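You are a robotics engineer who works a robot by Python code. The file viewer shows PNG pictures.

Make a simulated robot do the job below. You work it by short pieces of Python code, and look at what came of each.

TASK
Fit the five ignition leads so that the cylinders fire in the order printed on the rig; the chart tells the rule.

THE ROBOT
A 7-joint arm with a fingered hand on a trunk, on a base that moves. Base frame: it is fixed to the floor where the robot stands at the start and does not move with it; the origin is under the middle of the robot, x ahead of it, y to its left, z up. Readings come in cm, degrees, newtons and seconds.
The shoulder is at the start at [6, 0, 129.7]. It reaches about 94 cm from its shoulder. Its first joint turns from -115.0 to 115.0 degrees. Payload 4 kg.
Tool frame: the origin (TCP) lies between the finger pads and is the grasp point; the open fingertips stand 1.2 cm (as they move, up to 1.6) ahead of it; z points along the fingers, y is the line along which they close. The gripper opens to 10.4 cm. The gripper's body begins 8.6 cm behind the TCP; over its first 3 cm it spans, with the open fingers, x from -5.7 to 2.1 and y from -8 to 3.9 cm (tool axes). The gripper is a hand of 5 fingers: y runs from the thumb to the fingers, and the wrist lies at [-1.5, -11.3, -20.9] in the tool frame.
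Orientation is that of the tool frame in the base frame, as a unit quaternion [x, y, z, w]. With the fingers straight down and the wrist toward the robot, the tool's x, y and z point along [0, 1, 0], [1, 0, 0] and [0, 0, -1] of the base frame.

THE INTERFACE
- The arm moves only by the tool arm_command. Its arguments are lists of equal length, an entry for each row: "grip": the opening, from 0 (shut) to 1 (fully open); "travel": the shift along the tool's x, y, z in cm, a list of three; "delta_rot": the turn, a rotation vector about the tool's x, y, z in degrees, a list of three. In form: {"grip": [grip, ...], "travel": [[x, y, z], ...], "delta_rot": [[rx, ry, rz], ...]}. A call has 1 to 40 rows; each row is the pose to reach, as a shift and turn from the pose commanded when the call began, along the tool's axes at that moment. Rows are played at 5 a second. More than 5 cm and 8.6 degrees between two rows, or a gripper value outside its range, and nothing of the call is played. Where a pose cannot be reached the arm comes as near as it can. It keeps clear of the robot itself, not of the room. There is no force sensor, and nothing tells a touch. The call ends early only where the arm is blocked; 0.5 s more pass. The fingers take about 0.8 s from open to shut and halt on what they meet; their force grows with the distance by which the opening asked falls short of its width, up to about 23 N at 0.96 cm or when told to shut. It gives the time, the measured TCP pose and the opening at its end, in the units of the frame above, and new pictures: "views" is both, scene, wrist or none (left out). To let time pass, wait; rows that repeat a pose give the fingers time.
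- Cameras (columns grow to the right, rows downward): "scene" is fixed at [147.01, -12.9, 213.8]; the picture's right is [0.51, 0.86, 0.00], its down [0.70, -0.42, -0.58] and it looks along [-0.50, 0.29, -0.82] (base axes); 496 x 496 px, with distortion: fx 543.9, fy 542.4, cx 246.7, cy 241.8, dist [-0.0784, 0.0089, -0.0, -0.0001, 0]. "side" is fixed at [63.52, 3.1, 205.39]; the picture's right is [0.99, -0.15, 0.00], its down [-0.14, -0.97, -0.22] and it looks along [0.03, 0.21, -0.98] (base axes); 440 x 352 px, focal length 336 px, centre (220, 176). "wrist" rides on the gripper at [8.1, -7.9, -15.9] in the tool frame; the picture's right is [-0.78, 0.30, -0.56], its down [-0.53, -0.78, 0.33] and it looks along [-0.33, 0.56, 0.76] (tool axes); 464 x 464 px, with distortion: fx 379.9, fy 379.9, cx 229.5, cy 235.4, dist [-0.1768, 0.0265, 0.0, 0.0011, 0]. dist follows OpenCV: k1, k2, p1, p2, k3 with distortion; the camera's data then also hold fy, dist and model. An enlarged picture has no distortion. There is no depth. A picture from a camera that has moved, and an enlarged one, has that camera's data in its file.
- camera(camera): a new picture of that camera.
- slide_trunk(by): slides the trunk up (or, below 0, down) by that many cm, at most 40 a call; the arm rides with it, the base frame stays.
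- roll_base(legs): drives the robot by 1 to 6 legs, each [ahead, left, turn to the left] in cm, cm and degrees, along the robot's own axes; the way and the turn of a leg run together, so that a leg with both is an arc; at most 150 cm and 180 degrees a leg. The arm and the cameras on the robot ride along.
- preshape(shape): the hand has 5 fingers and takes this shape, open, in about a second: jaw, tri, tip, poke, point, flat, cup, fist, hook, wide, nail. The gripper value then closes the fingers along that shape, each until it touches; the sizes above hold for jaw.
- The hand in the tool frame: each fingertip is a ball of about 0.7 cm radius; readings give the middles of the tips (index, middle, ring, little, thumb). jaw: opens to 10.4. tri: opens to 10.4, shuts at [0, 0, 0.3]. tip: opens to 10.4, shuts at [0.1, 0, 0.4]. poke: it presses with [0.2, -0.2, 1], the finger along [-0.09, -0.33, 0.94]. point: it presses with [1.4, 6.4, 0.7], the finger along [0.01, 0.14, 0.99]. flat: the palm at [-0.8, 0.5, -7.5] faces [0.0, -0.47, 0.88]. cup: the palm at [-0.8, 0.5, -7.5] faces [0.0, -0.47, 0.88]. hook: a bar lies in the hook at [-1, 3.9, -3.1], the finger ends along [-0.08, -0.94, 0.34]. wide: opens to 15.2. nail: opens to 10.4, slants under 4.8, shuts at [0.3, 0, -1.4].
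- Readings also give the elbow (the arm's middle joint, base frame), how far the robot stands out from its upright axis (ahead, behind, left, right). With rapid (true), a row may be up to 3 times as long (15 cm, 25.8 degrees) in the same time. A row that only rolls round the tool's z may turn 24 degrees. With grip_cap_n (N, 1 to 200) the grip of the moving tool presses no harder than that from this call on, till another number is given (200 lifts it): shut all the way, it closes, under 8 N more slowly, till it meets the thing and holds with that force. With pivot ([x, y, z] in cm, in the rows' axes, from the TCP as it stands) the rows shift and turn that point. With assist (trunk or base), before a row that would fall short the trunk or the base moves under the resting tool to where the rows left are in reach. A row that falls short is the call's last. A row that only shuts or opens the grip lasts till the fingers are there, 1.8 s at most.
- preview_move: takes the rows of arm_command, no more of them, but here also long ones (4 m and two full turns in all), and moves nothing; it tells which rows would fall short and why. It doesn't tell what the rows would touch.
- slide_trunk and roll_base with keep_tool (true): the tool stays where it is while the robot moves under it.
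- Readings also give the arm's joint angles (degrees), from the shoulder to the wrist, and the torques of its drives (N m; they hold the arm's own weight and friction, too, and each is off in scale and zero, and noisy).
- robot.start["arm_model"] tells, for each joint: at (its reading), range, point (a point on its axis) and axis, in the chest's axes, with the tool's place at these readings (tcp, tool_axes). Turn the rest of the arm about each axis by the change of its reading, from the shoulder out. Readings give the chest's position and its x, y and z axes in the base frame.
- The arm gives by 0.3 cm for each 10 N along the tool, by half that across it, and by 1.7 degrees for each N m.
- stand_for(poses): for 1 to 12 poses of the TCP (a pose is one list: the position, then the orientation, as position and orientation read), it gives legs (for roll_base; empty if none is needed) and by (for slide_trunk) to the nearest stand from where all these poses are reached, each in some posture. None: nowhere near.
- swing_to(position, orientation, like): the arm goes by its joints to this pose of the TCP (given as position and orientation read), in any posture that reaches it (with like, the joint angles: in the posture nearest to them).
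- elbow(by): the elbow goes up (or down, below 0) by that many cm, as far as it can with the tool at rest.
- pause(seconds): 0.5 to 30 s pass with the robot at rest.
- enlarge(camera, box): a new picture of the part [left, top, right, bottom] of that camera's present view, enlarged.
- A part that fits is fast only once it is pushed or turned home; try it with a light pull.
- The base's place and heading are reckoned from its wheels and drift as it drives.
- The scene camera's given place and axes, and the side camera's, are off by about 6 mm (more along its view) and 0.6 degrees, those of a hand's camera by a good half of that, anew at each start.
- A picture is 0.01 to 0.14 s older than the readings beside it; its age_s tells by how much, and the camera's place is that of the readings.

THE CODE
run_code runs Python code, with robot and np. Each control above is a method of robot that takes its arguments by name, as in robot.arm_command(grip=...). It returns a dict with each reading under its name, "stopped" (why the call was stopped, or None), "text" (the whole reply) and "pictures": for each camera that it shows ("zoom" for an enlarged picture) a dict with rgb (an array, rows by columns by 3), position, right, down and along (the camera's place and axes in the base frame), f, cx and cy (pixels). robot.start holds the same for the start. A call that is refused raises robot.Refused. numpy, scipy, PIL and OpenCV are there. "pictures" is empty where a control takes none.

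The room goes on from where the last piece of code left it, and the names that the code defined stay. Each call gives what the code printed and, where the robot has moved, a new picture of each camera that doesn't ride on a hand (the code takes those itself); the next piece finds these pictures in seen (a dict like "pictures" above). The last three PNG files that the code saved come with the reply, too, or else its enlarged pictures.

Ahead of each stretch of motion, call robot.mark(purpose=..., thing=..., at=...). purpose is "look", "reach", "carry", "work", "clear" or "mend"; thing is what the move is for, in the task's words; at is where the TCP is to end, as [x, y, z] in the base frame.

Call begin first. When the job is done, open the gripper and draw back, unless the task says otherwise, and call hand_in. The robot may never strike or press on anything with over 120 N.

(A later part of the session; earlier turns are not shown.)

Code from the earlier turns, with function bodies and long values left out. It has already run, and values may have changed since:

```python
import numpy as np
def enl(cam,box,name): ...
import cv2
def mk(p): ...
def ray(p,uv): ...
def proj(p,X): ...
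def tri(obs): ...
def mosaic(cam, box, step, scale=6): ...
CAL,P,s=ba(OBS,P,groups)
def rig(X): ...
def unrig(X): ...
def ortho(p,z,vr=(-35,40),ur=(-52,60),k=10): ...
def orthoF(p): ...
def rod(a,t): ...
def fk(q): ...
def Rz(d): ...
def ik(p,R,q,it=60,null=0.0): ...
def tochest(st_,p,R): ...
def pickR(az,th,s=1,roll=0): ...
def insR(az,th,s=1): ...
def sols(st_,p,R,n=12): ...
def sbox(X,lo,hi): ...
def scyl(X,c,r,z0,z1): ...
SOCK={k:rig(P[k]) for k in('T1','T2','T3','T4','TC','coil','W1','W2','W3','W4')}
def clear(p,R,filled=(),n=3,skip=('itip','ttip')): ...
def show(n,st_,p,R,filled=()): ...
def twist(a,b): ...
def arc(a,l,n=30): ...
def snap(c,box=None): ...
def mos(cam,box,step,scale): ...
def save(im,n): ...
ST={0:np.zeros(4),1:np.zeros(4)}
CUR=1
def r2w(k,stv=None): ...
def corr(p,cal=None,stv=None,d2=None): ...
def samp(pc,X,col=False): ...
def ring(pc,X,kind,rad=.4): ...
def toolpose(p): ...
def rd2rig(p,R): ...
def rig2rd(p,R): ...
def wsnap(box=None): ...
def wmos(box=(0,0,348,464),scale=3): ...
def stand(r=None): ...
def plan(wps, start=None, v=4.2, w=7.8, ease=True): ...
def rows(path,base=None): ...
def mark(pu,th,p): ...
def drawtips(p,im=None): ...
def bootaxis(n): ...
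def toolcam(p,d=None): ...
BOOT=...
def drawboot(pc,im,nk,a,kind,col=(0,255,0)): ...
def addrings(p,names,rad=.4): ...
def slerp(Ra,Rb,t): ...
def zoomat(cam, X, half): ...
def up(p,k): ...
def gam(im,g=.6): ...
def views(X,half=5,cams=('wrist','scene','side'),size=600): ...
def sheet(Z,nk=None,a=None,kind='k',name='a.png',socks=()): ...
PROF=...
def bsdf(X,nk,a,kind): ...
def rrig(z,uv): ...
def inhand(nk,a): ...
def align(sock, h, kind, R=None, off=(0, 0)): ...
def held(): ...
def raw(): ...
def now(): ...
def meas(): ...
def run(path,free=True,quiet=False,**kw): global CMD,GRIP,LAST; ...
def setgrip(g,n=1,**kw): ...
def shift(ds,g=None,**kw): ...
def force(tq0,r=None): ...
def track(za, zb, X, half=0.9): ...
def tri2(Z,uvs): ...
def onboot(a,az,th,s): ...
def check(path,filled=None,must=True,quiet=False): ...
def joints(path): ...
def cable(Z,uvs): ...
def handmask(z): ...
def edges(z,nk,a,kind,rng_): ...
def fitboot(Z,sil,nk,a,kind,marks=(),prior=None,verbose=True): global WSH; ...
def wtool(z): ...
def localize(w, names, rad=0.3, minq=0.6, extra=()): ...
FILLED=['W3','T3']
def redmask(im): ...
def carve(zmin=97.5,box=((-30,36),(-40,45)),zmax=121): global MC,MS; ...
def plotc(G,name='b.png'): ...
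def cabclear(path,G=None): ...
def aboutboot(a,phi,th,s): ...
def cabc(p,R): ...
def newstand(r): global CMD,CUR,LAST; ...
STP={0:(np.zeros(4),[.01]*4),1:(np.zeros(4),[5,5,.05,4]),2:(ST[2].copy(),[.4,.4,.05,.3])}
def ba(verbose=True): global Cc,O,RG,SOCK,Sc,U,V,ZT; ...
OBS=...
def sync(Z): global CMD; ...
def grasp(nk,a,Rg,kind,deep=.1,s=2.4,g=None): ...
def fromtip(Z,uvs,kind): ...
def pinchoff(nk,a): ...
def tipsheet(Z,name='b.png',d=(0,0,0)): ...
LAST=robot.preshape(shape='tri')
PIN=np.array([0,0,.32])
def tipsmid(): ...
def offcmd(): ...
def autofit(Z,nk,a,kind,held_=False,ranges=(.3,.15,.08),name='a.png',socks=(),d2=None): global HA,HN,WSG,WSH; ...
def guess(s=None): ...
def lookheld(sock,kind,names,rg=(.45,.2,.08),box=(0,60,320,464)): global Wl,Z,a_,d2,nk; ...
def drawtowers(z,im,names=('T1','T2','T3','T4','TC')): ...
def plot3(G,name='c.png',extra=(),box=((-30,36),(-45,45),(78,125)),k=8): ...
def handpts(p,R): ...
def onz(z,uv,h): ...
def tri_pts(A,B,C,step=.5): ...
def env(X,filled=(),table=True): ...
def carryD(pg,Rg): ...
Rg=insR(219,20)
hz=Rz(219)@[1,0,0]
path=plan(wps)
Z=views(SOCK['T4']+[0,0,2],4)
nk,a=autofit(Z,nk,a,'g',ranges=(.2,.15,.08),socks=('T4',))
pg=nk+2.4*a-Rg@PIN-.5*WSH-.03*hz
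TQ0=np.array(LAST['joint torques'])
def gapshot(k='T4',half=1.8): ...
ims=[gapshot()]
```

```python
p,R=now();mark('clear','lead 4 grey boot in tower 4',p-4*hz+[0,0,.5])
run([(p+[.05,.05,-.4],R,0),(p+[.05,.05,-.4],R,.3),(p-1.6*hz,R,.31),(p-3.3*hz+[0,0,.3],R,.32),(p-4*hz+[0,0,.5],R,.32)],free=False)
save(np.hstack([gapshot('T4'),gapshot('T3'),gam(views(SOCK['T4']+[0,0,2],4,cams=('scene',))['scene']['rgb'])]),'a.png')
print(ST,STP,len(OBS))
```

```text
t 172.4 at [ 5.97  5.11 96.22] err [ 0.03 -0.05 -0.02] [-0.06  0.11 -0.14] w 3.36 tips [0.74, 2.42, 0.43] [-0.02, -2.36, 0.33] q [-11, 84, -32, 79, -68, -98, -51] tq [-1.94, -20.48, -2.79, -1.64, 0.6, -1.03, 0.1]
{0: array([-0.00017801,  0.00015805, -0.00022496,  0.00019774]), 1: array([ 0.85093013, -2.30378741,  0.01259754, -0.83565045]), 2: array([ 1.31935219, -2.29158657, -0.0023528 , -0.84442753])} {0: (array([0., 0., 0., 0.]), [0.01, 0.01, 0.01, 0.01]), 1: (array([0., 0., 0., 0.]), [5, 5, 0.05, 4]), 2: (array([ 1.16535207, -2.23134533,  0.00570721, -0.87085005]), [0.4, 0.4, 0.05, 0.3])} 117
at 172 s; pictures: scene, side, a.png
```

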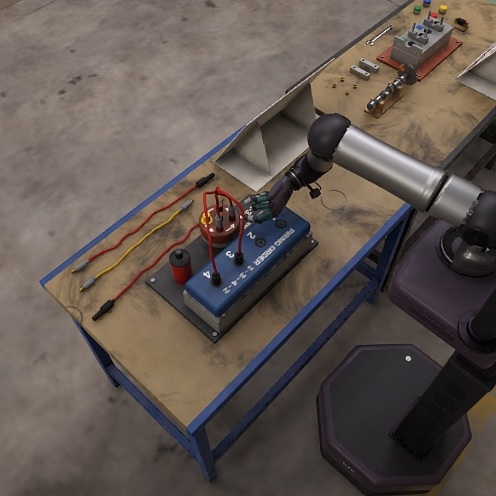

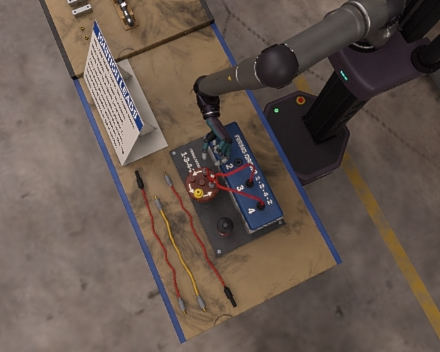

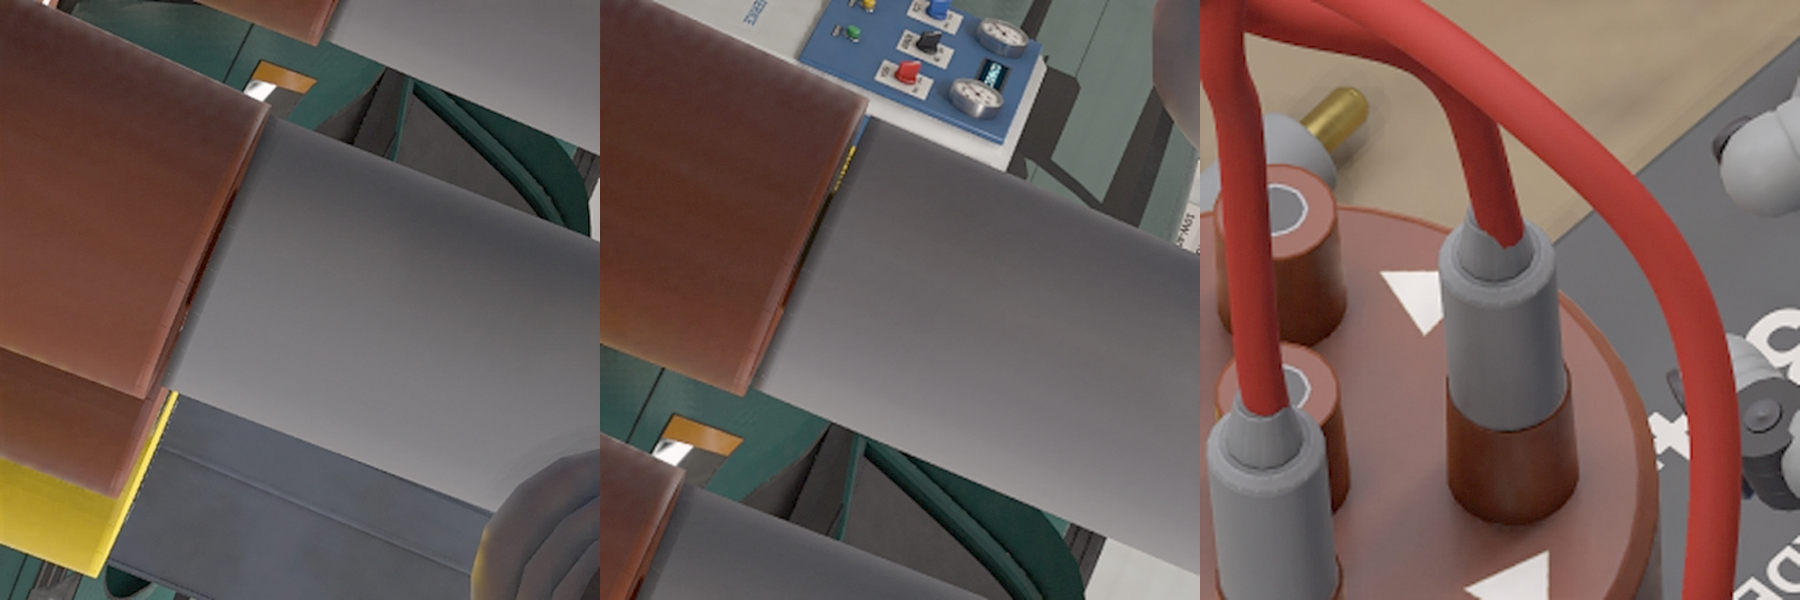

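```python
def ins(k,h,th,kind='g',s=2.3):
    R=insR(h,th);return SOCK[k]+[0,0,(4.35 if kind=='g' else 4.45)-s]-R@PIN,R
def tilt(az,t):return Rz(az)@[np.sin(np.radians(t)),0,-np.cos(np.radians(t))]
KEY={'Y1':(np.array([-17.4,2,81.2]),pickR(90,5)),'TC':ins('TC',-10,6),'Y2':(np.array([-12,-22,83.]),onboot(tilt(-120,55),40,12,1)),'coil':ins('coil',20,15),
'Bg':(np.array([-10.7,8.5,81.2]),pickR(90,5)),'T2':ins('T2',-30,6),'Bk':(np.array([-9,-25,83.]),onboot(tilt(-105,50),40,12,1)),'W2':ins('W2',-55,16,'k'),
'Ak':(np.array([-20.7,12,81.3]),pickR(90,14)),'W1':ins('W1',-38,16,'k'),'Ag':(np.array([-13,-3,83.]),onboot(tilt(-150,45),20,12,1)),'T1':ins('T1',20,15)}
for k,(p_,R_) in KEY.items():print(k,(p_+R_@[-1.5,-11.3,-20.9]).round(0),clear(p_,R_,FILLED,3))
for st_ in [(-62,-5,0,129.6),(-66,0,0,129.6),(-66,-8,0,129.6),(-62,-10,0,122),(-70,0,0,122)]:
    print(st_)
    for k,(p_,R_) in KEY.items():
        o=sols(st_,p_,R_,5);print('  ',k,[(int(m),q.round().astype(int).tolist()) for m,q in o[:2]])
```

```text
Y1 [-29.  -1. 102.] [(1.7, 'table', 'mD'), (7.1, 'dist', 'mP'), (7.9, 'plate', 'mP')]
TC [-23.  -7.  99.] [(0.5, 'T2', 'iDIP'), (1.0, 'T1', 'tIP'), (1.9, 'TC', 'iDIP')]
Y2 [-13. -31. 105.] [(2.2, 'table', 'iDIP'), (5.5, 'plate', 'tIP'), (9.4, 'coilb', 'lD')]
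coil [-14. -34. 103.] [(2.1, 'coil', 'iDIP'), (2.8, 'coilb', 'iDIP'), (8.3, 'cover', 'tIP')]
Bg [-22.   5. 102.] [(1.5, 'plate', 'mD'), (1.7, 'table', 'mD'), (2.4, 'dist', 'lM')]
T2 [-26.   3.  99.] [(1.9, 'T2', 'iDIP'), (2.6, 'dist', 'iDIP'), (3.5, 'T1', 'tIP')]
Bk [-14. -34. 104.] [(1.5, 'table', 'iDIP'), (4.6, 'plate', 'tIP'), (9.0, 'coilb', 'lD')]
W2 [ -6.  11. 102.] [(0.9, 'cover', 'iDIP'), (1.8, 'T4', 'tB'), (3.9, 'dist', 'tM')]
Ak [-32.   5. 101.] [(1.6, 'table', 'mD'), (8.7, 'chart', 'tIP'), (10.9, 'plate', 'mP')]
W1 [ -8.  13. 102.] [(0.9, 'cover', 'iDIP'), (4.0, 'chart', 'wr'), (5.6, 'head', 'iDIP')]
Ag [-19. -15. 103.] [(2.5, 'table', 'iDIP'), (5.7, 'dist', 'lD'), (7.0, 'plate', 'tIP')]
T1 [-18. -20. 103.] [(2.1, 'T1', 'iDIP'), (2.8, 'dist', 'iDIP'), (2.9, 'T2', 'iDIP')]
(-62, -5, 0, 129.6)
   Y1 [(39, [10, 81, 15, 112, 4, -49, -15]), (39, [5, 80, 11, 112, 4, -49, -8])]
   TC [(20, [-14, 85, -18, 99, -15, -94, -70]), (20, [-17, 86, -21, 99, -12, -95, -67])]
   Y2 [(47, [13, 84, -27, 73, -117, -65, -40]), (41, [17, 82, -22, 73, -122, -61, -38])]
   coil [(33, [34, 83, -1, 69, -97, -81, -53]), (14, [15, 89, -32, 69, -68, -101, -50])]
   Bg [(52, [13, 86, 30, 100, 21, -44, -38]), (52, [-40, 83, -24, 100, -5, -34, 50])]
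   T2 [(33, [-44, 89, -25, 104, 30, -82, -58]), (30, [-39, 87, -21, 104, 27, -84, -63])]
   Bk [(47, [14, 88, -34, 70, -103, -68, -57]), (47, [19, 85, -25, 70, 67, 62, 125])]
   W2 [(62, [-30, 88, -21, 64, 57, -44, -90]), (62, [-23, 86, -9, 64, 49, -50, -96])]
   Ak [(39, [18, 94, 33, 113, 6, -57, -30]), (39, [-32, 81, -7, 113, 4, -52, 35])]
   W1 [(64, [-41, 91, -33, 68, 41, -40, -68]), (64, [-41, 91, -34, 68, 41, -40, -67])]
   Ag [(56, [14, 77, -2, 95, -94, -44, -43]), (34, [20, 78, 5, 95, 79, 38, 138])]
   T1 [(44, [27, 79, 7, 90, -87, -71, -69]), (43, [26, 78, 5, 90, -86, -72, -69])]
(-66, 0, 0, 129.6)
   Y1 [(45, [10, 79, 7, 106, -5, -41, -4]), (45, [30, 85, 26, 106, 4, -41, -37])]
   TC [(49, [57, 106, 51, 92, 104, 37, 66]), (40, [21, 84, 11, 92, -47, -74, -90])]
   Y2 [(41, [17, 90, -33, 56, -117, -73, -33]), (3, [51, 91, 36, 56, 161, -60, 1])]
   coil [(37, [42, 90, 12, 51, -114, -78, -39]), (30, [35, 89, -3, 51, -98, -85, -41])]
   Bg [(57, [7, 81, 16, 95, 12, -32, -20]), (57, [-10, 78, -2, 95, 0, -30, 12])]
   T2 [(41, [34, 97, 39, 99, -33, -73, -128]), (14, [32, 95, 36, 99, 149, 75, 55])]
   Bk [(36, [16, 97, -48, 52, -95, -79, -49]), (0, [53, 93, 37, 52, 164, -57, -16])]
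   W2 [(54, [-25, 91, -26, 57, 54, -38, -88]), (48, [-40, 106, -64, 57, -101, 18, 110])]
   Ak [(42, [4, 82, 13, 110, -3, -48, 1]), (42, [0, 81, 9, 110, -4, -48, 7])]
   W1 [(59, [-11, 87, 6, 61, 17, -48, -95]), (54, [-41, 100, -52, 61, 39, -31, -48])]
   Ag [(57, [19, 79, -2, 85, -107, -47, -32]), (48, [0, 84, -26, 85, -84, -66, -34])]
   T1 [(39, [26, 81, 2, 78, 91, 75, 121]), (39, [26, 81, 1, 78, -89, -76, -59])]
(-66, -8, 0, 129.6)
   Y1 [(46, [-21, 79, -9, 105, 1, -40, 23]), (46, [-33, 82, -19, 105, -3, -41, 40])]
   TC [(47, [22, 87, 24, 93, -44, -68, -104]), (29, [-11, 84, -11, 93, -18, -85, -74])]
   Y2 [(43, [12, 84, -23, 68, -121, -63, -32]), (14, [-11, 114, -80, 68, -60, -101, -32])]
   coil [(40, [34, 85, 7, 64, 79, 74, 131]), (34, [27, 85, -4, 64, 90, 81, 131])]
   Bg [(60, [-35, 82, -19, 91, 0, -25, 40]), (60, [10, 88, 34, 91, 29, -41, -47])]
   T2 [(45, [-52, 93, -34, 96, 36, -69, -54]), (45, [-67, 106, -50, 96, 47, -56, -37])]
   Bk [(37, [61, 102, 61, 65, 127, -55, 8]), (24, [35, 83, 9, 65, 27, 48, 147])]
   W2 [(47, [-22, 91, -6, 50, 55, -46, -108]), (41, [-1, 98, 43, 50, 19, -60, -131])]
   Ak [(46, [13, 92, 35, 106, 13, -52, -31]), (46, [22, 100, 43, 106, 12, -55, -45])]
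   W1 [(51, [-12, 91, 20, 54, 21, -48, -111]), (51, [-8, 93, 29, 54, 15, -50, -117])]
   Ag [(62, [12, 78, 2, 89, -98, -41, -35]), (59, [-3, 80, -15, 89, -83, -55, -35])]
   T1 [(50, [25, 80, 12, 84, 92, 65, 114]), (38, [13, 79, -3, 84, -75, -76, -64])]
(-62, -10, 0, 122)
   Y1 [(32, [-3, 67, 14, 120, 16, -45, -10]), (32, [-23, 65, -5, 120, 7, -41, 17])]
   TC [(32, [0, 70, 5, 109, -25, -82, -90]), (17, [69, 138, 76, 109, -19, -20, 154])]
   Y2 [(40, [10, 69, -22, 86, -123, -60, -35]), (39, [66, 91, 63, 86, 125, -60, 34])]
   coil [(39, [33, 70, 4, 84, 83, 76, 127]), (29, [76, 121, 92, 84, 134, -51, 17])]
   Bg [(46, [-7, 68, 19, 105, 32, -36, -24]), (46, [4, 73, 31, 105, 35, -43, -38])]
   T2 [(41, [-60, 81, -36, 111, 36, -69, -52]), (40, [-72, 92, -48, 111, 40, -59, -39])]
   Bk [(29, [27, 68, -4, 84, -135, -49, -45]), (10, [38, 68, 11, 84, -153, -43, -34])]
   W2 [(66, [-28, 76, -8, 69, 57, -49, -105]), (54, [-57, 101, -69, 69, -72, 11, 85])]
   Ak [(32, [-11, 70, 20, 119, 19, -50, -2]), (32, [-23, 67, 9, 119, 16, -47, 13])]
   W1 [(62, [-18, 76, 13, 71, 29, -52, -108]), (51, [-60, 97, -64, 71, 45, -18, -41])]
   Ag [(46, [26, 68, 20, 106, -108, -26, -34]), (46, [-4, 66, -14, 106, -83, -53, -39])]
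   T1 [(50, [26, 67, 13, 101, 97, 65, 110]), (40, [14, 65, 0, 101, -76, -75, -68])]
(-70, 0, 0, 122)
   Y1 [(43, [32, 74, 32, 109, 17, -33, -46]), (43, [23, 69, 22, 109, 8, -31, -28])]
   TC [(55, [31, 76, 25, 94, -52, -59, -92]), (43, [43, 84, 41, 94, 120, 47, 77])]
   Y2 [(31, [21, 81, -21, 54, -133, -74, -23]), (28, [23, 80, -18, 54, -136, -73, -22])]
   coil [(40, [44, 85, 24, 50, -124, -74, -29]), (25, [33, 83, -3, 50, 82, 85, 147])]
   Bg [(56, [11, 71, 22, 96, 26, -25, -36]), (56, [-19, 69, -15, 96, -18, -22, 40])]
   T2 [(43, [26, 79, 34, 102, -19, -71, -118]), (42, [-39, 82, -39, 102, 18, -72, -49])]
   Bk [(40, [22, 84, -28, 50, -120, -75, -39]), (38, [24, 83, -23, 50, -125, -73, -38])]
   W2 [(52, [-22, 84, -24, 54, 57, -32, -97]), (32, [-15, 82, -8, 54, -132, 38, 74])]
   Ak [(38, [2, 67, 11, 113, -2, -37, 6]), (38, [-19, 67, -9, 113, -13, -40, 36])]
   W1 [(57, [-24, 82, -21, 59, 26, -33, -77]), (47, [-45, 108, -82, 59, 19, -18, -2])]
   Ag [(47, [-1, 74, -27, 85, -91, -67, -25]), (28, [54, 87, 52, 85, -23, 34, -144])]
   T1 [(48, [32, 73, 13, 78, -99, -67, -50]), (42, [29, 72, 9, 78, 85, 70, 130])]
at 172 s; pictures: none, as the robot has not moved
```

```python
print({k:v for k,v in LAST.items() if k not in('text','pictures','fingertips')})
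s0=stand()
WP=[s0[:3],(58,-76,140),(-55,-74,35),(-65,-7,0)]
legs=[twist(a_,b_) for a_,b_ in zip(WP,WP[1:])];print(np.round(legs,1))
def dtab(X):return np.linalg.norm(np.maximum(np.maximum([-29.4,-45.7]-X[:,:2],X[:,:2]-[34.4,67]),0),axis=1)
for a_,l in zip(WP,legs):
    A_=arc(a_,l);print(dtab(A_).min().round(1),A_[::6].round(0).tolist())
Rs=Rz(s0[2]);pt=np.array([s0[0],s0[1],0])+Rs@[44,4,104];Rt=Rs@pickR(90,5)
print(pt)
for a_,l in zip(WP,legs):
    print([(x[:2]+(Rz(x[2])@[44,4,0])[:2]).round(0).tolist() for x in arc(a_,l,8)])
p,R=now()
path=plan([(p-5*hz+[0,0,3.5],slerp(R,Rt,.1),.32),(np.array([16,11,104.]),slerp(R,Rt,.45),.3),(pt,Rt,.3)]);check(path,must=False);cabclear(path);print(joints(path).round().astype(int))
```

```text
{'stopped': None, 't': 172.4, 'position': [65.1, 34.72, 96.21], 'orientation': [0.722, 0.388, -0.505, 0.271], 'gripper_width': 3.36, 'shape': 'tri', 'joint angles': [-10.9, 84.0, -31.7, 79.2, -68.4, -98.0, -50.8], 'joint torques': [-1.94, -20.48, -2.79, -1.64, 0.6, -1.03, 0.1], 'elbow': [83.14, 45.36, 133.38], "joints allow a turn about the tool's z of": [330.0, -140.0], 'trunk travel left (down, up)': [-87.7, 11.3], 'robot x, y, heading': [119.87, 62.93, -163.5], 'stands out': [63.5, 27.6, 27.6, 27.6], 'chest position': [119.52, 63.08, 129.74], 'chest axes': [[-0.9588, -0.2841, -0.002], [0.2841, -0.9588, -0.0007], [-0.0017, -0.0013, 1.0]]}
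[[ -24.7   90.5  -38.9]
 [  -3.4  130.5 -105. ]
 [  10.8   68.   -35. ]]
32.0 [[66.0, 16.0, 179.0], [70.0, -3.0, 171.0], [71.0, -23.0, 163.0], [69.0, -42.0, 155.0], [64.0, -61.0, 147.0]]
38.2 [[58.0, -76.0, 140.0], [38.0, -93.0, 118.0], [12.0, -102.0, 97.0], [-15.0, -101.0, 75.0], [-39.0, -90.0, 53.0]]
34.1 [[-55.0, -74.0, 35.0], [-60.0, -61.0, 28.0], [-64.0, -47.0, 21.0], [-66.0, -33.0, 13.0], [-66.0, -19.0, 6.0]]
[ 22.37753461  12.46485024 104.        ]
[[22.0, 12.0], [25.0, 4.0], [27.0, -5.0], [27.0, -15.0], [27.0, -24.0], [26.0, -33.0], [24.0, -42.0], [22.0, -51.0]]
[[22.0, -51.0], [16.0, -55.0], [10.0, -58.0], [2.0, -59.0], [-5.0, -58.0], [-11.0, -55.0], [-17.0, -51.0], [-21.0, -45.0]]
[[-21.0, -45.0], [-23.0, -40.0], [-24.0, -33.0], [-24.0, -27.0], [-24.0, -21.0], [-24.0, -15.0], [-23.0, -9.0], [-21.0, -3.0]]
21 rows; clearance [(3.8, 'cover', 'iDIP', 0), (5.9, 'cover', 'tIP', 1)] | every row is in reach
cable: 5.3ttip 7.5itip 8.5itip 9.3itip 10.0itip 10.6iDIP 11.0iDIP 11.4iDIP 11.7iDIP 12.0iDIP 12.3iDIP 12.7iDIP 13.0iPIP 13.4iPIP 13.7iPIP 14.1iPIP 14.6iPIP 15.0iPIP 15.5iPIP 15.7iPIP 15.8iPIP
[[ -10   82  -32   84  -68  -99  -50    0]
 [ -10   78  -32   92  -67 -100  -48    0]
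 [  -9   75  -31   98  -66 -100  -46    0]
 [  -9   72  -30  104  -64  -99  -42    0]
 [  -9   69  -29  109  -61  -98  -39    0]
 [  -9   67  -29  113  -59  -96  -35    0]
 [  -9   64  -28  117  -56  -93  -31    0]
 [  -9   61  -27  121  -53  -90  -27    0]
 [ -10   59  -25  124  -49  -87  -22    0]
 [ -10   57  -24  127  -46  -84  -18    0]
 [ -10   55  -23  129  -42  -80  -14    0]
 [ -11   52  -22  131  -38  -76  -10    0]
 [ -12   50  -21  133  -35  -71   -6    0]
 [ -12   47  -20  135  -31  -65   -1    0]
 [ -13   45  -19  136  -28  -59    4    0]
 [ -14   42  -18  136  -26  -53    8    0]
 [ -14   40  -16  136  -23  -46   13    0]
 [ -14   38  -15  136  -21  -40   17    0]
 [ -14   36  -14  135  -19  -32   22    0]
 [ -14   35  -13  134  -18  -28   25    0]
 [ -13   34  -13  134  -18  -27   26    0]]
at 172 s; pictures: scene, side
```

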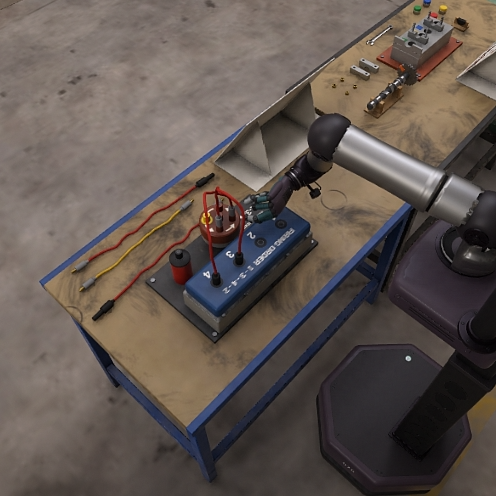

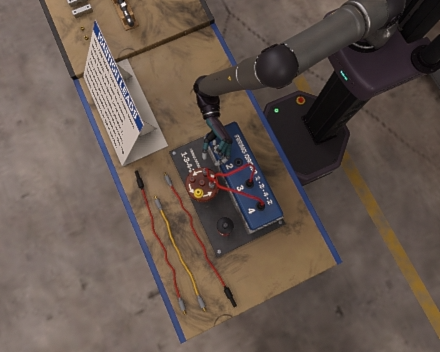

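```python
check(path);mark('clear','lead 4, done',pt);run(path)
s0=stand();WP=[s0[:3],(61,-78,140),(-57,-76,35),(-66,-7,0)]
legs=[twist(a_,b_) for a_,b_ in zip(WP,WP[1:])];print(np.round(legs,1),[dtab(arc(a_,l)).min().round(1) for a_,l in zip(WP,legs)])
mark('reach','yellow lead',[-17.4,2,81.2])
r=robot.roll_base(legs=[[round(float(x),2) for x in l] for l in legs]);print(r['text'][:600])
newstand(r);STP[CUR]=(ST[CUR].copy(),[4,4,.05,3]);print(stand(),now()[0])
```

```text
21 rows; clearance [(3.8, 'cover', 'iDIP', 0), (5.9, 'cover', 'tIP', 1)] | every row is in reach
t 177.1 at [ 22.49  12.39 103.92] err [ 0.11 -0.07 -0.08] [-0.05 -0.1  -0.05] w 3.16 tips [0.76, 2.23, 0.44] [0.01, -2.27, 0.26] q [-13, 34, -12, 134, -18, -26, 26] tq [-0.93, -12.82, -0.51, -2.21, 0.09, -0.71, 0.06]
[[ -28.2   91.4  -38.9]
 [  -3.6  136.3 -105. ]
 [  12.4   69.6  -35. ]] [np.float64(32.1), np.float64(41.0), np.float64(36.2)]
t: 192.5
position: [39.72, 17.98, 104.0]
orientation: [0.588, 0.807, 0.026, -0.037]
gripper_width: 3.16
shape: tri
fingertips: [[0.76, 2.23, 0.44], [-0.94, 2.37, 0.42], [-2.48, -0.74, -5.61], [-3.57, -0.83, -6.1], [0.01, -2.27, 0.26]]
joint angles: [-13.1, 33.9, -12.4, 134.3, -18.3, -26.4, 26.0]
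joint torques: [-1.32, -12.05, -1.17, -1.34, 0.04, -0.77, 0.1]
elbow: [21.35, 12.57, 158.63]
trunk travel left (down, up): [-87.6, 11.4]
robot x, y, heading: [-0.88, 0.55, 18.0]
stands out: [50.3, 27.6, 27.6, 27.6]
chest position: [-0.89, 0.66, 129.6]
chest axes: [[0.9515, 0.3076, -0.0012], [-0.3076, 0
(np.float64(-67.21060353178342), np.float64(-7.426383016040586), np.float64(0.2892404052998074), np.float64(129.59764720325262)) [-23.151852    -3.21691325 103.95323014]
at 193 s; pictures: scene, side
```

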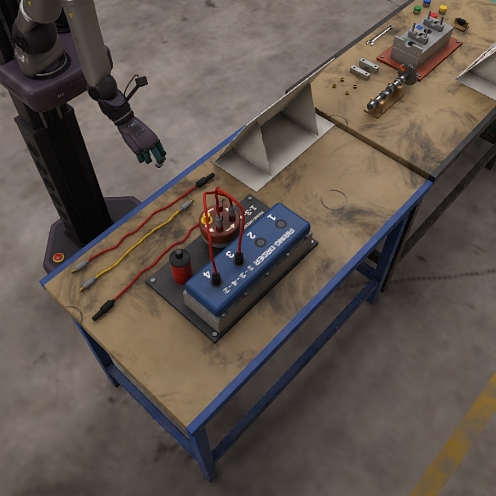

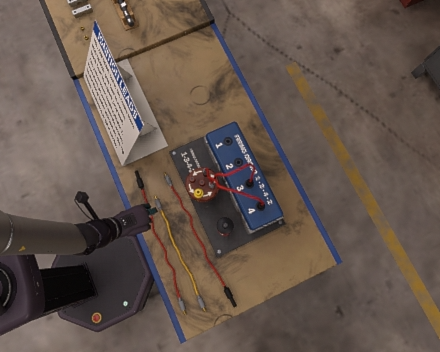

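```python
w3=wmos(box=(0,0,464,348),scale=3);im=gam(w3['rgb']).copy()
for k,X in P.items():
    uv=proj(corr(w3),X)[0]
    if 0<uv[0]<im.shape[1] and 0<uv[1]<im.shape[0]:cv2.circle(im,tuple(uv.round().astype(int).tolist()),5,(0,255,0),1);cv2.putText(im,k,tuple((uv+[6,-6]).round().astype(int).tolist()),0,.5,(0,255,0),1)
save(im,'a.png');print(im.shape,list(P))
```

```text
(1044, 1392, 3) ['Ag_neck', 'Ag_tip', 'Ak_neck', 'Ak_tip', 'Bg_tip', 'Bk_neck', 'Bk_tip', 'Cg_neck', 'Cg_tip', 'Ck_neck', 'Ck_tip', 'Dg_neck', 'Dg_tip', 'Dk_neck', 'Dk_tip', 'T1', 'T2', 'T3', 'T4', 'TC', 'W1', 'W2', 'W3', 'W4', 'Y1_neck', 'Y1_tip', 'Y2_neck', 'Y2_tip', 'b1', 'b2', 'b3', 'chartc', 'coil', 'pc1', 'pc2', 'pc3']
at 193 s; pictures: a.png
```

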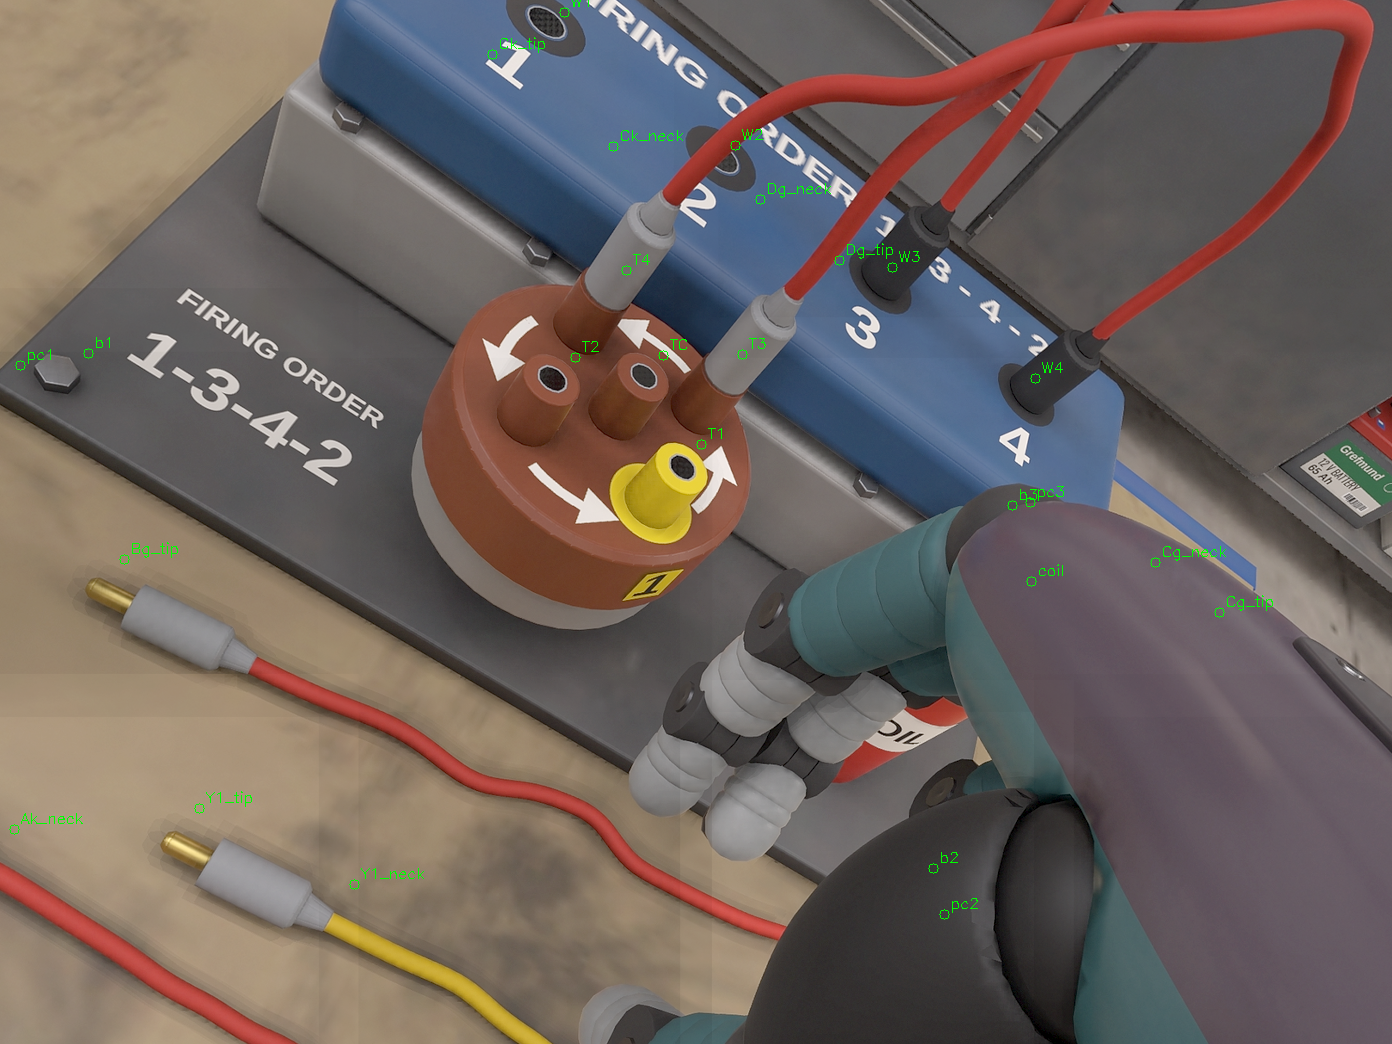

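```python
n0=len(OBS)
for k,uv,sg in [('T2',(552,378),1.2),('TC',(643,375),1.2),('T1',(682,466),1.2),('W1',(546,22),1.2),('b1',(57,371),2.),('W2',(721,158),2.5)]:OBS.append((k,w3,np.array(uv,float),sg))
ba();addrings(w3,['T1','T2','TC','W1'],.25);ba();CMD=raw()
print(stand(),now()[0])
nk,a,az=bootaxis('Y1');Z=views(nk+3*a,5);nk,a=autofit(Z,nk,a,'g');print(PROF,BOOT)
```

```text
cost 23.2 [0.4, 0.4, 0.5, 0.5, 0.4, 0.1, 0.1, 0.2, 0.2, 0.1, 0.5] wrist [ 0.16  0.09 -0.32  0.17  0.31 -0.03] stand [ 1.88 -0.43 -0.01 -0.79] zT 93.53 zW 92.51 last d2 [-0.01  0.    0.01  0.01  0.    0.01]
T1 [0.1 0.7] 0.9; T2 [0.3 0.5] 0.9; TC [0.3 0.6] 0.89; 
cost 23.5 [0.4, 0.4, 0.5, 0.5, 0.4, 0.1, 0.1, 0.2, 0.1, 0.2, 0.5] wrist [ 0.16  0.08 -0.32  0.18  0.31 -0.02] stand [ 1.89 -0.41 -0.01 -0.8 ] zT 93.53 zW 92.51 last d2 [-0.01  0.01  0.01  0.01  0.    0.01]
(np.float64(-65.76121971406991), np.float64(-7.751978306637906), np.float64(0.3396691979448005), np.float64(129.59154602316096)) [-21.70619021  -3.50373193 103.94712896]
{'wrist': (65, 0.18), 'scene': (53, 0.08), 'side': (63, 0.18)} neck [-17.56  -0.52  80.81] tip [-17.56   5.48  80.83] axis [-0.     1.     0.004] wshift [-0.09  0.01  0.01]
{'k': array([[0.  , 0.  ],
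       [0.  , 0.38],
       [0.95, 0.58],
       [0.95, 0.88],
       [1.2 , 1.1 ],
       [4.45, 1.1 ],
       [4.45, 0.69],
       [7.55, 0.69],
       [7.65, 0.58],
       [7.65, 0.  ]]), 'g': array([[0.  , 0.  ],
       [0.  , 0.39],
       [0.95, 0.56],
       [0.95, 0.72],
       [1.13, 0.9 ],
       [4.35, 0.9 ],
       [4.35, 0.4 ],
       [5.6 , 0.4 ],
       [5.8 , 0.34],
       [5.95, 0.18],
       [6.  , 0.  ]])} {'k': [(0, 0.38), (1.2, 1.1), (4.45, 1.1), (7.55, 0.69)], 'g': [(0, 0.39), (1.13, 0.9), (4.35, 0.9), (5.6, 0.4)]}
at 193 s; pictures: a.png
```

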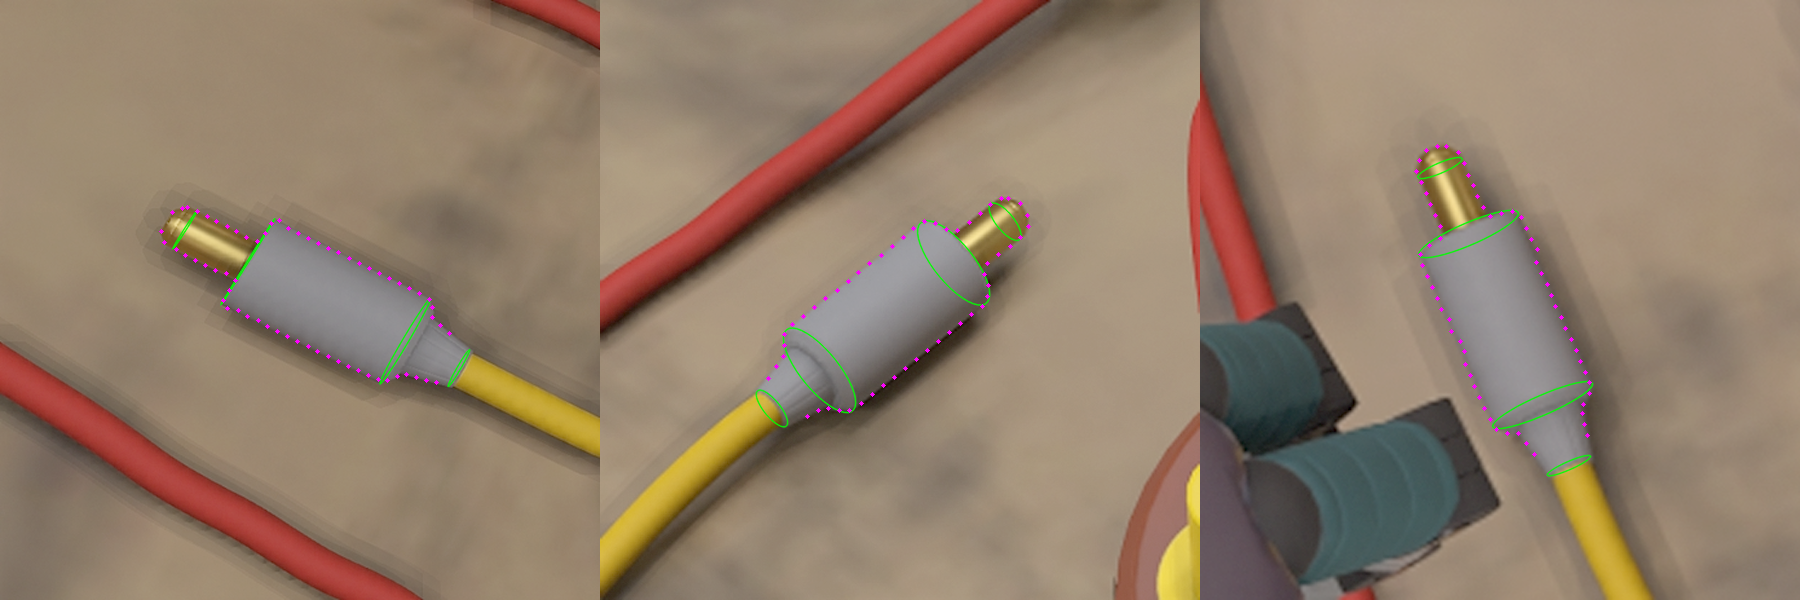

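```python
Rg=pickR(90,6,1,-4);pg=nk+2.33*a-Rg@PIN;pg[2]=81.2;print(pg)
p,R=now()
path=plan([(pg+[-.5,-1,9],slerp(R,Rg,.8),.27),(pg+[0,0,2.4],Rg,.25,3)])
pe,Re=ins('TC',5,6)
p2=plan([(pg+[0,-.5,5],Rg,0,2.5),(np.array([-14,0,96.]),slerp(Rg,Re,.4),0),(np.array([-7,0,102.]),slerp(Rg,Re,.85),0),(pe+[-1,0,5.5],Re,0),(pe+[0,0,3],Re,0,2)],start=(pg,Rg))
print(joints(path+[(pg,Rg,0)]+p2).round().astype(int)[::2]);print(robot.preview_move(**rows((path+[(pg,Rg,0)]+p2)[:40]))['text'][:200])
check(path);mark('reach','near boot of the yellow lead',pg);run(path)
Z=views(nk+3*a,4.5);nk,a=autofit(Z,nk,a,'g',ranges=(.2,.12,.08));tipsheet(Z)
```

```text
[-17.5838371    1.77179814  81.2       ]
[[ -15   38  -13  132  -16  -29   25    0]
 [ -19   54  -12  125   -7  -38   25    0]
 [ -21   68  -11  117   -2  -44   24    0]
 [ -22   76  -10  111    1  -47   24    0]
 [ -21   81  -10  107    2  -48   24    0]
 [ -21   75  -10  112    0  -47   24    0]
 [ -26   70  -15  118    2  -52   18    0]
 [ -32   69  -20  122    4  -61   10    0]
 [ -36   71  -24  123    4  -69    2    0]
 [ -40   74  -29  123    4  -78   -5    0]
 [ -42   78  -34  122    3  -87  -12    0]
 [ -43   83  -40  119    2  -94  -18    0]
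 [ -42   89  -46  112    1 -100  -25    0]
 [ -38   97  -52  100    0 -102  -32    0]
 [ -36  101  -53   93    1 -101  -34    0]]
every row is in reach
fingertips at the last pose, as now bent (base frame): [[58.6, 30.0, 97.8], [58.7, 30.1, 99.5], [54.5, 25.1, 101.7], [54.1, 24.8, 102.9], [60.3, 25.8, 98.6]]
8 rows; clearance [(4.3, 'table', 'mD', 7), (4.9, 'table', 'mD', 6)] | every row is in reach
t 194.6 at [-17.63   1.89  83.61] err [-0.04  0.12  0.01] [-0.19  0.14  0.1 ] w 2.78 tips [0.76, 1.95, 0.41] [0.04, -2.06, 0.3] q [-22, 76, -10, 111, 1, -47, 24] tq [-1.75, -16.88, -1.24, 0.43, 0.16, -0.93, 0.0]
{'wrist': (49, 0.06), 'scene': (19, 0.2)} neck [-17.55  -0.5   80.89] tip [-17.49   5.5   80.68] axis [ 0.01   0.999 -0.035] wshift [-0.    0.03  0.01]
at 195 s; pictures: scene, side, a.png, b.png
```

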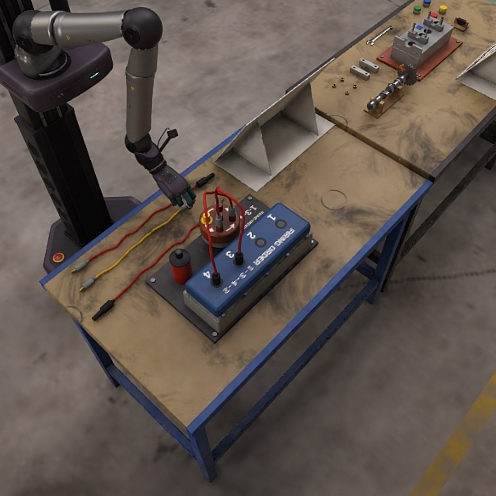

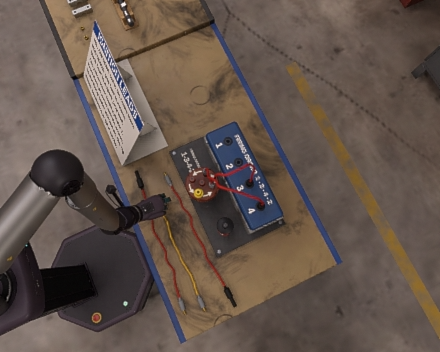

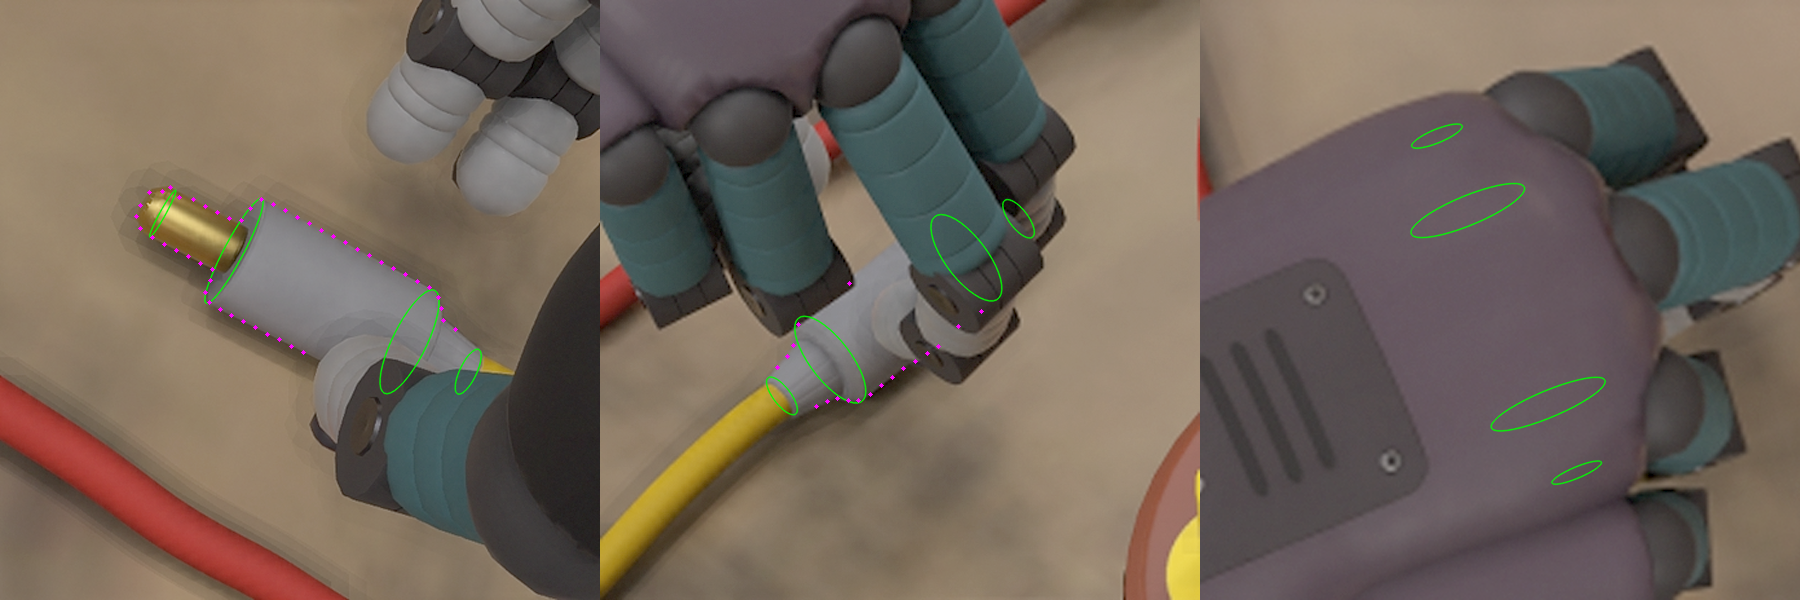

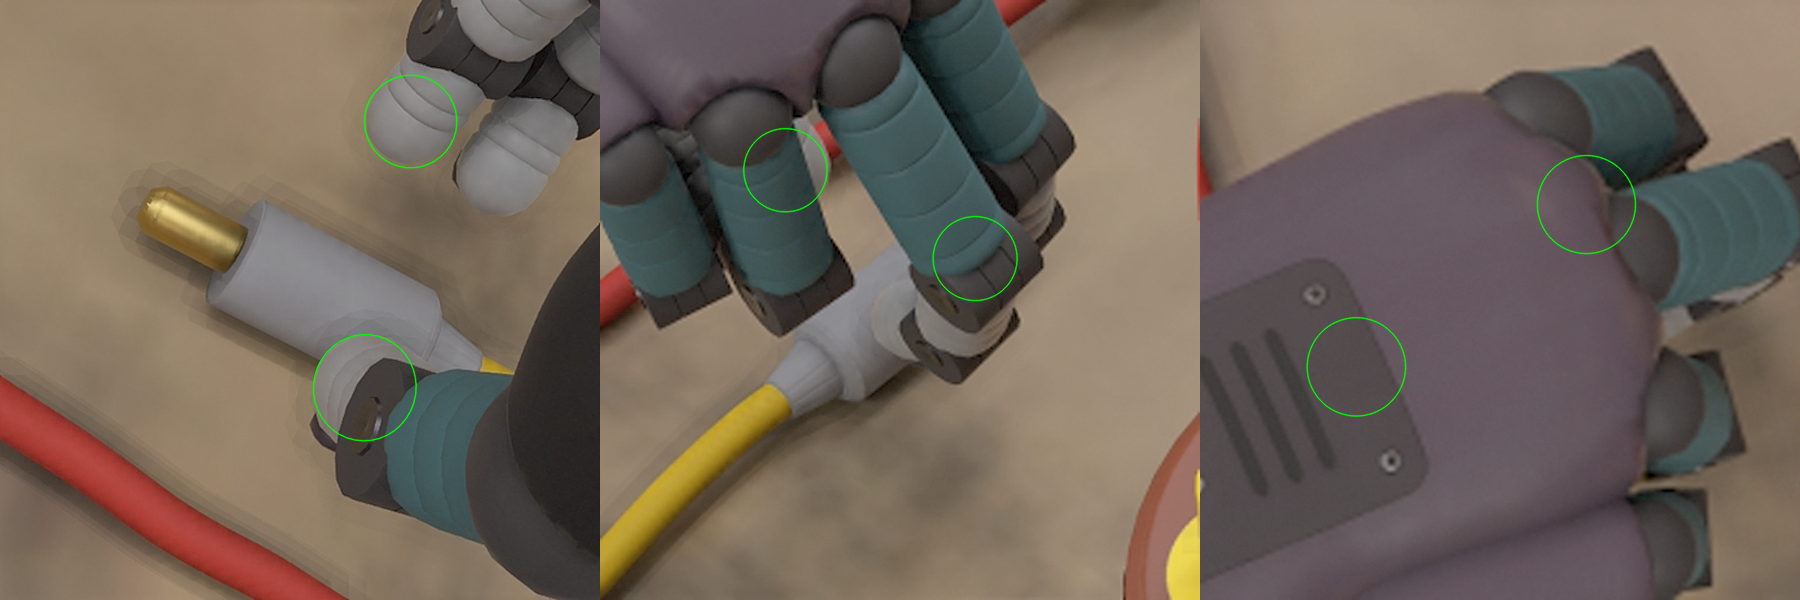

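```python
nk=np.array([-17.56,-.51,80.81]);a=np.array([0,1.,0]);TQ0=np.array(LAST['joint torques'])
run([(pg+[0,0,1.2],Rg,.25),(pg+[0,0,.4],Rg,.25),(pg,Rg,.25)],free=False);print(force(TQ0))
setgrip(0);print(force(TQ0),LAST['fingertips'])
Z=views(nk+3*a,4.5);nk,a=autofit(Z,nk,a,'g',True,ranges=(.2,.12,.08))
```

```text
t 195.7 at [-17.57   1.86  81.31] err [0.02 0.09 0.11] [ 0.08 -0.03  0.1 ] w 2.82 tips [0.76, 1.95, 0.41] [0.04, -2.06, 0.3] q [-21, 81, -9, 108, 2, -49, 24] tq [-1.5, -16.31, -0.63, 1.12, 0.11, -0.53, -0.02]
[1.1 0.1 1.2]
t 197.4 at [-17.55   1.83  81.21] err [0.03 0.06 0.01] [ 0.03 -0.08  0.19] w 1.29 tips [0.76, 1.18, 0.39] [-0.04, -1.43, 0.18] q [-21, 81, -9, 108, 2, -49, 24] tq [-1.44, -17.76, -1.16, 0.79, 0.06, -0.76, 0.06]
[ 1.   0.1 -0.9] [[0.76, 1.18, 0.39], [-0.94, 1.28, 0.42], [-2.52, -0.75, -6.23], [-3.61, -0.77, -6.77], [-0.04, -1.43, 0.18]]
{'wrist': (40, 0.12), 'scene': (3, 0.1), 'side': (3, 0.26)} neck [-17.56  -0.59  80.94] tip [-17.48   5.41  80.89] axis [ 0.012  1.    -0.009] wshift [-0.   -0.01 -0.  ]
pinch s 2.34 off [-0.    0.02  0.01] axis in tool [0.993 0.015 0.115] tipline 0.006
at 197 s; pictures: scene, side, a.png
```

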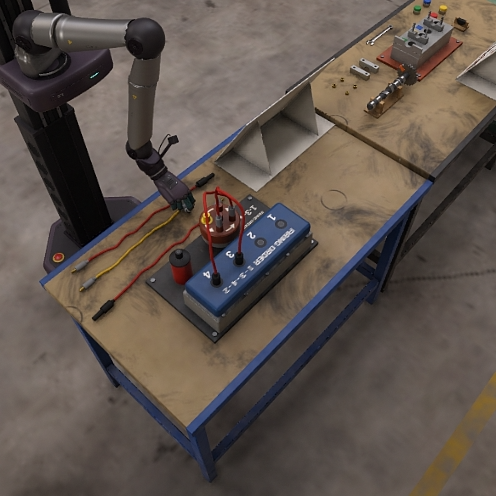

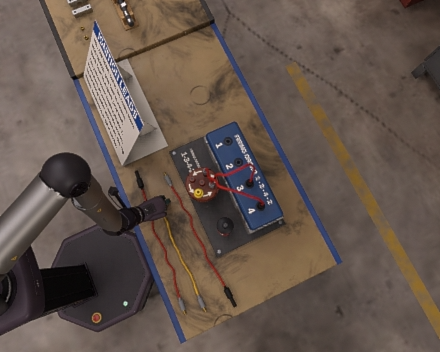

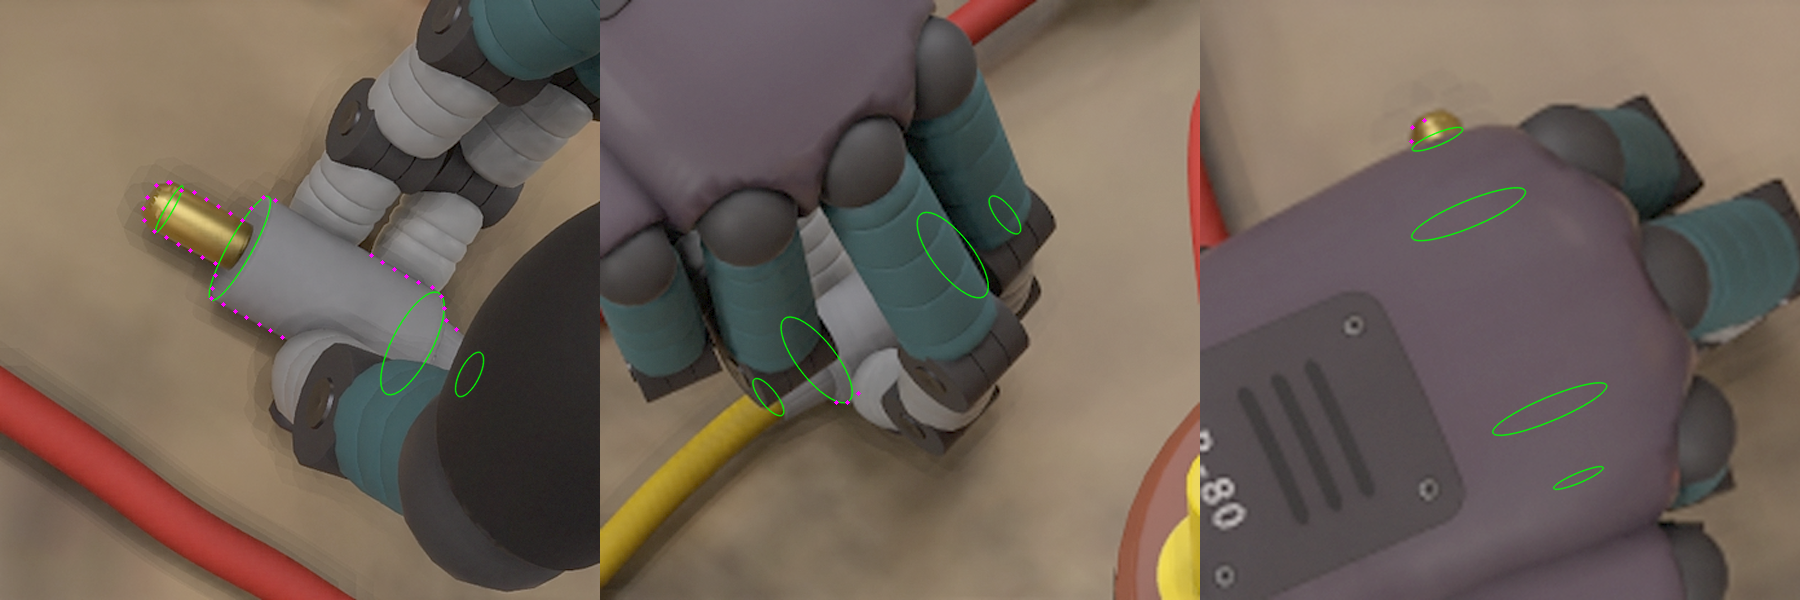

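```python
p,R=now();pe,Re=align('TC',1.2,'g',insR(2,6))
path=plan([(p+[0,-.7,4.5],R,0,2.5),(np.array([-14.5,-1,95.]),slerp(R,Re,.4),0),(np.array([-8,-.5,101.]),slerp(R,Re,.85),0),(pe+[-1.2,0,2],Re,0,3),(pe,Re,0,1.5)])
check(path);cabclear(path);mark('carry','yellow lead to the centre tower',pe);run(path);TQ0=np.array(LAST['joint torques'])
nk,a=held();Z=views(nk+4*a,4.5);nk,a=autofit(Z,nk,a,'g',True,socks=('TC',));print(LAST['fingertips'])
```

```text
21 rows; clearance [(2.9, 'T4', 'iDIP', 20), (3.0, 'T4', 'iDIP', 19)] | every row is in reach
cable: 11.8iM 10.6iM 10.0mM 9.5mP 8.7mP 8.3mP 8.0mP 7.4mD 7.0mD 6.6mD 6.3itip 5.6itip 5.0itip 4.3itip 3.4itip 2.3itip 1.1itip 1.6iDIP 1.2iPIP 1.3iPIP 1.3iP
t 202.3 at [-3.100e-01  1.000e-02  9.841e+01] err [-0.03  0.05  0.05] [ 0.26 -0.14  0.14] w 0.01 tips [0.95, 0.38, 0.45] [0.02, 0.01, 0.09] q [-37, 100, -52, 94, 2, -98, -35] tq [-1.65, -18.5, -5.98, 1.92, 0.86, -0.88, 0.11]
{'wrist': (16, 0.23), 'scene': (17, 0.33), 'side': (9, 0.19)} neck [ -0.18   0.27 100.77] tip [5.000e-02 2.300e-01 9.478e+01] axis [ 0.038 -0.006 -0.999] wshift [-0.03  0.16 -0.02]
tip - TC [0.05 0.23 1.25]
pinch s 2.43 off [-0.   -0.07  0.  ] axis in tool [ 0.989 -0.001  0.149] tipline -0.071
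[[0.95, 0.38, 0.45], [-1.04, 0.04, 0.27], [-2.52, -0.73, -6.13], [-3.67, -0.81, -6.77], [0.02, 0.01, 0.09]]
at 202 s; pictures: scene, side, a.png
```

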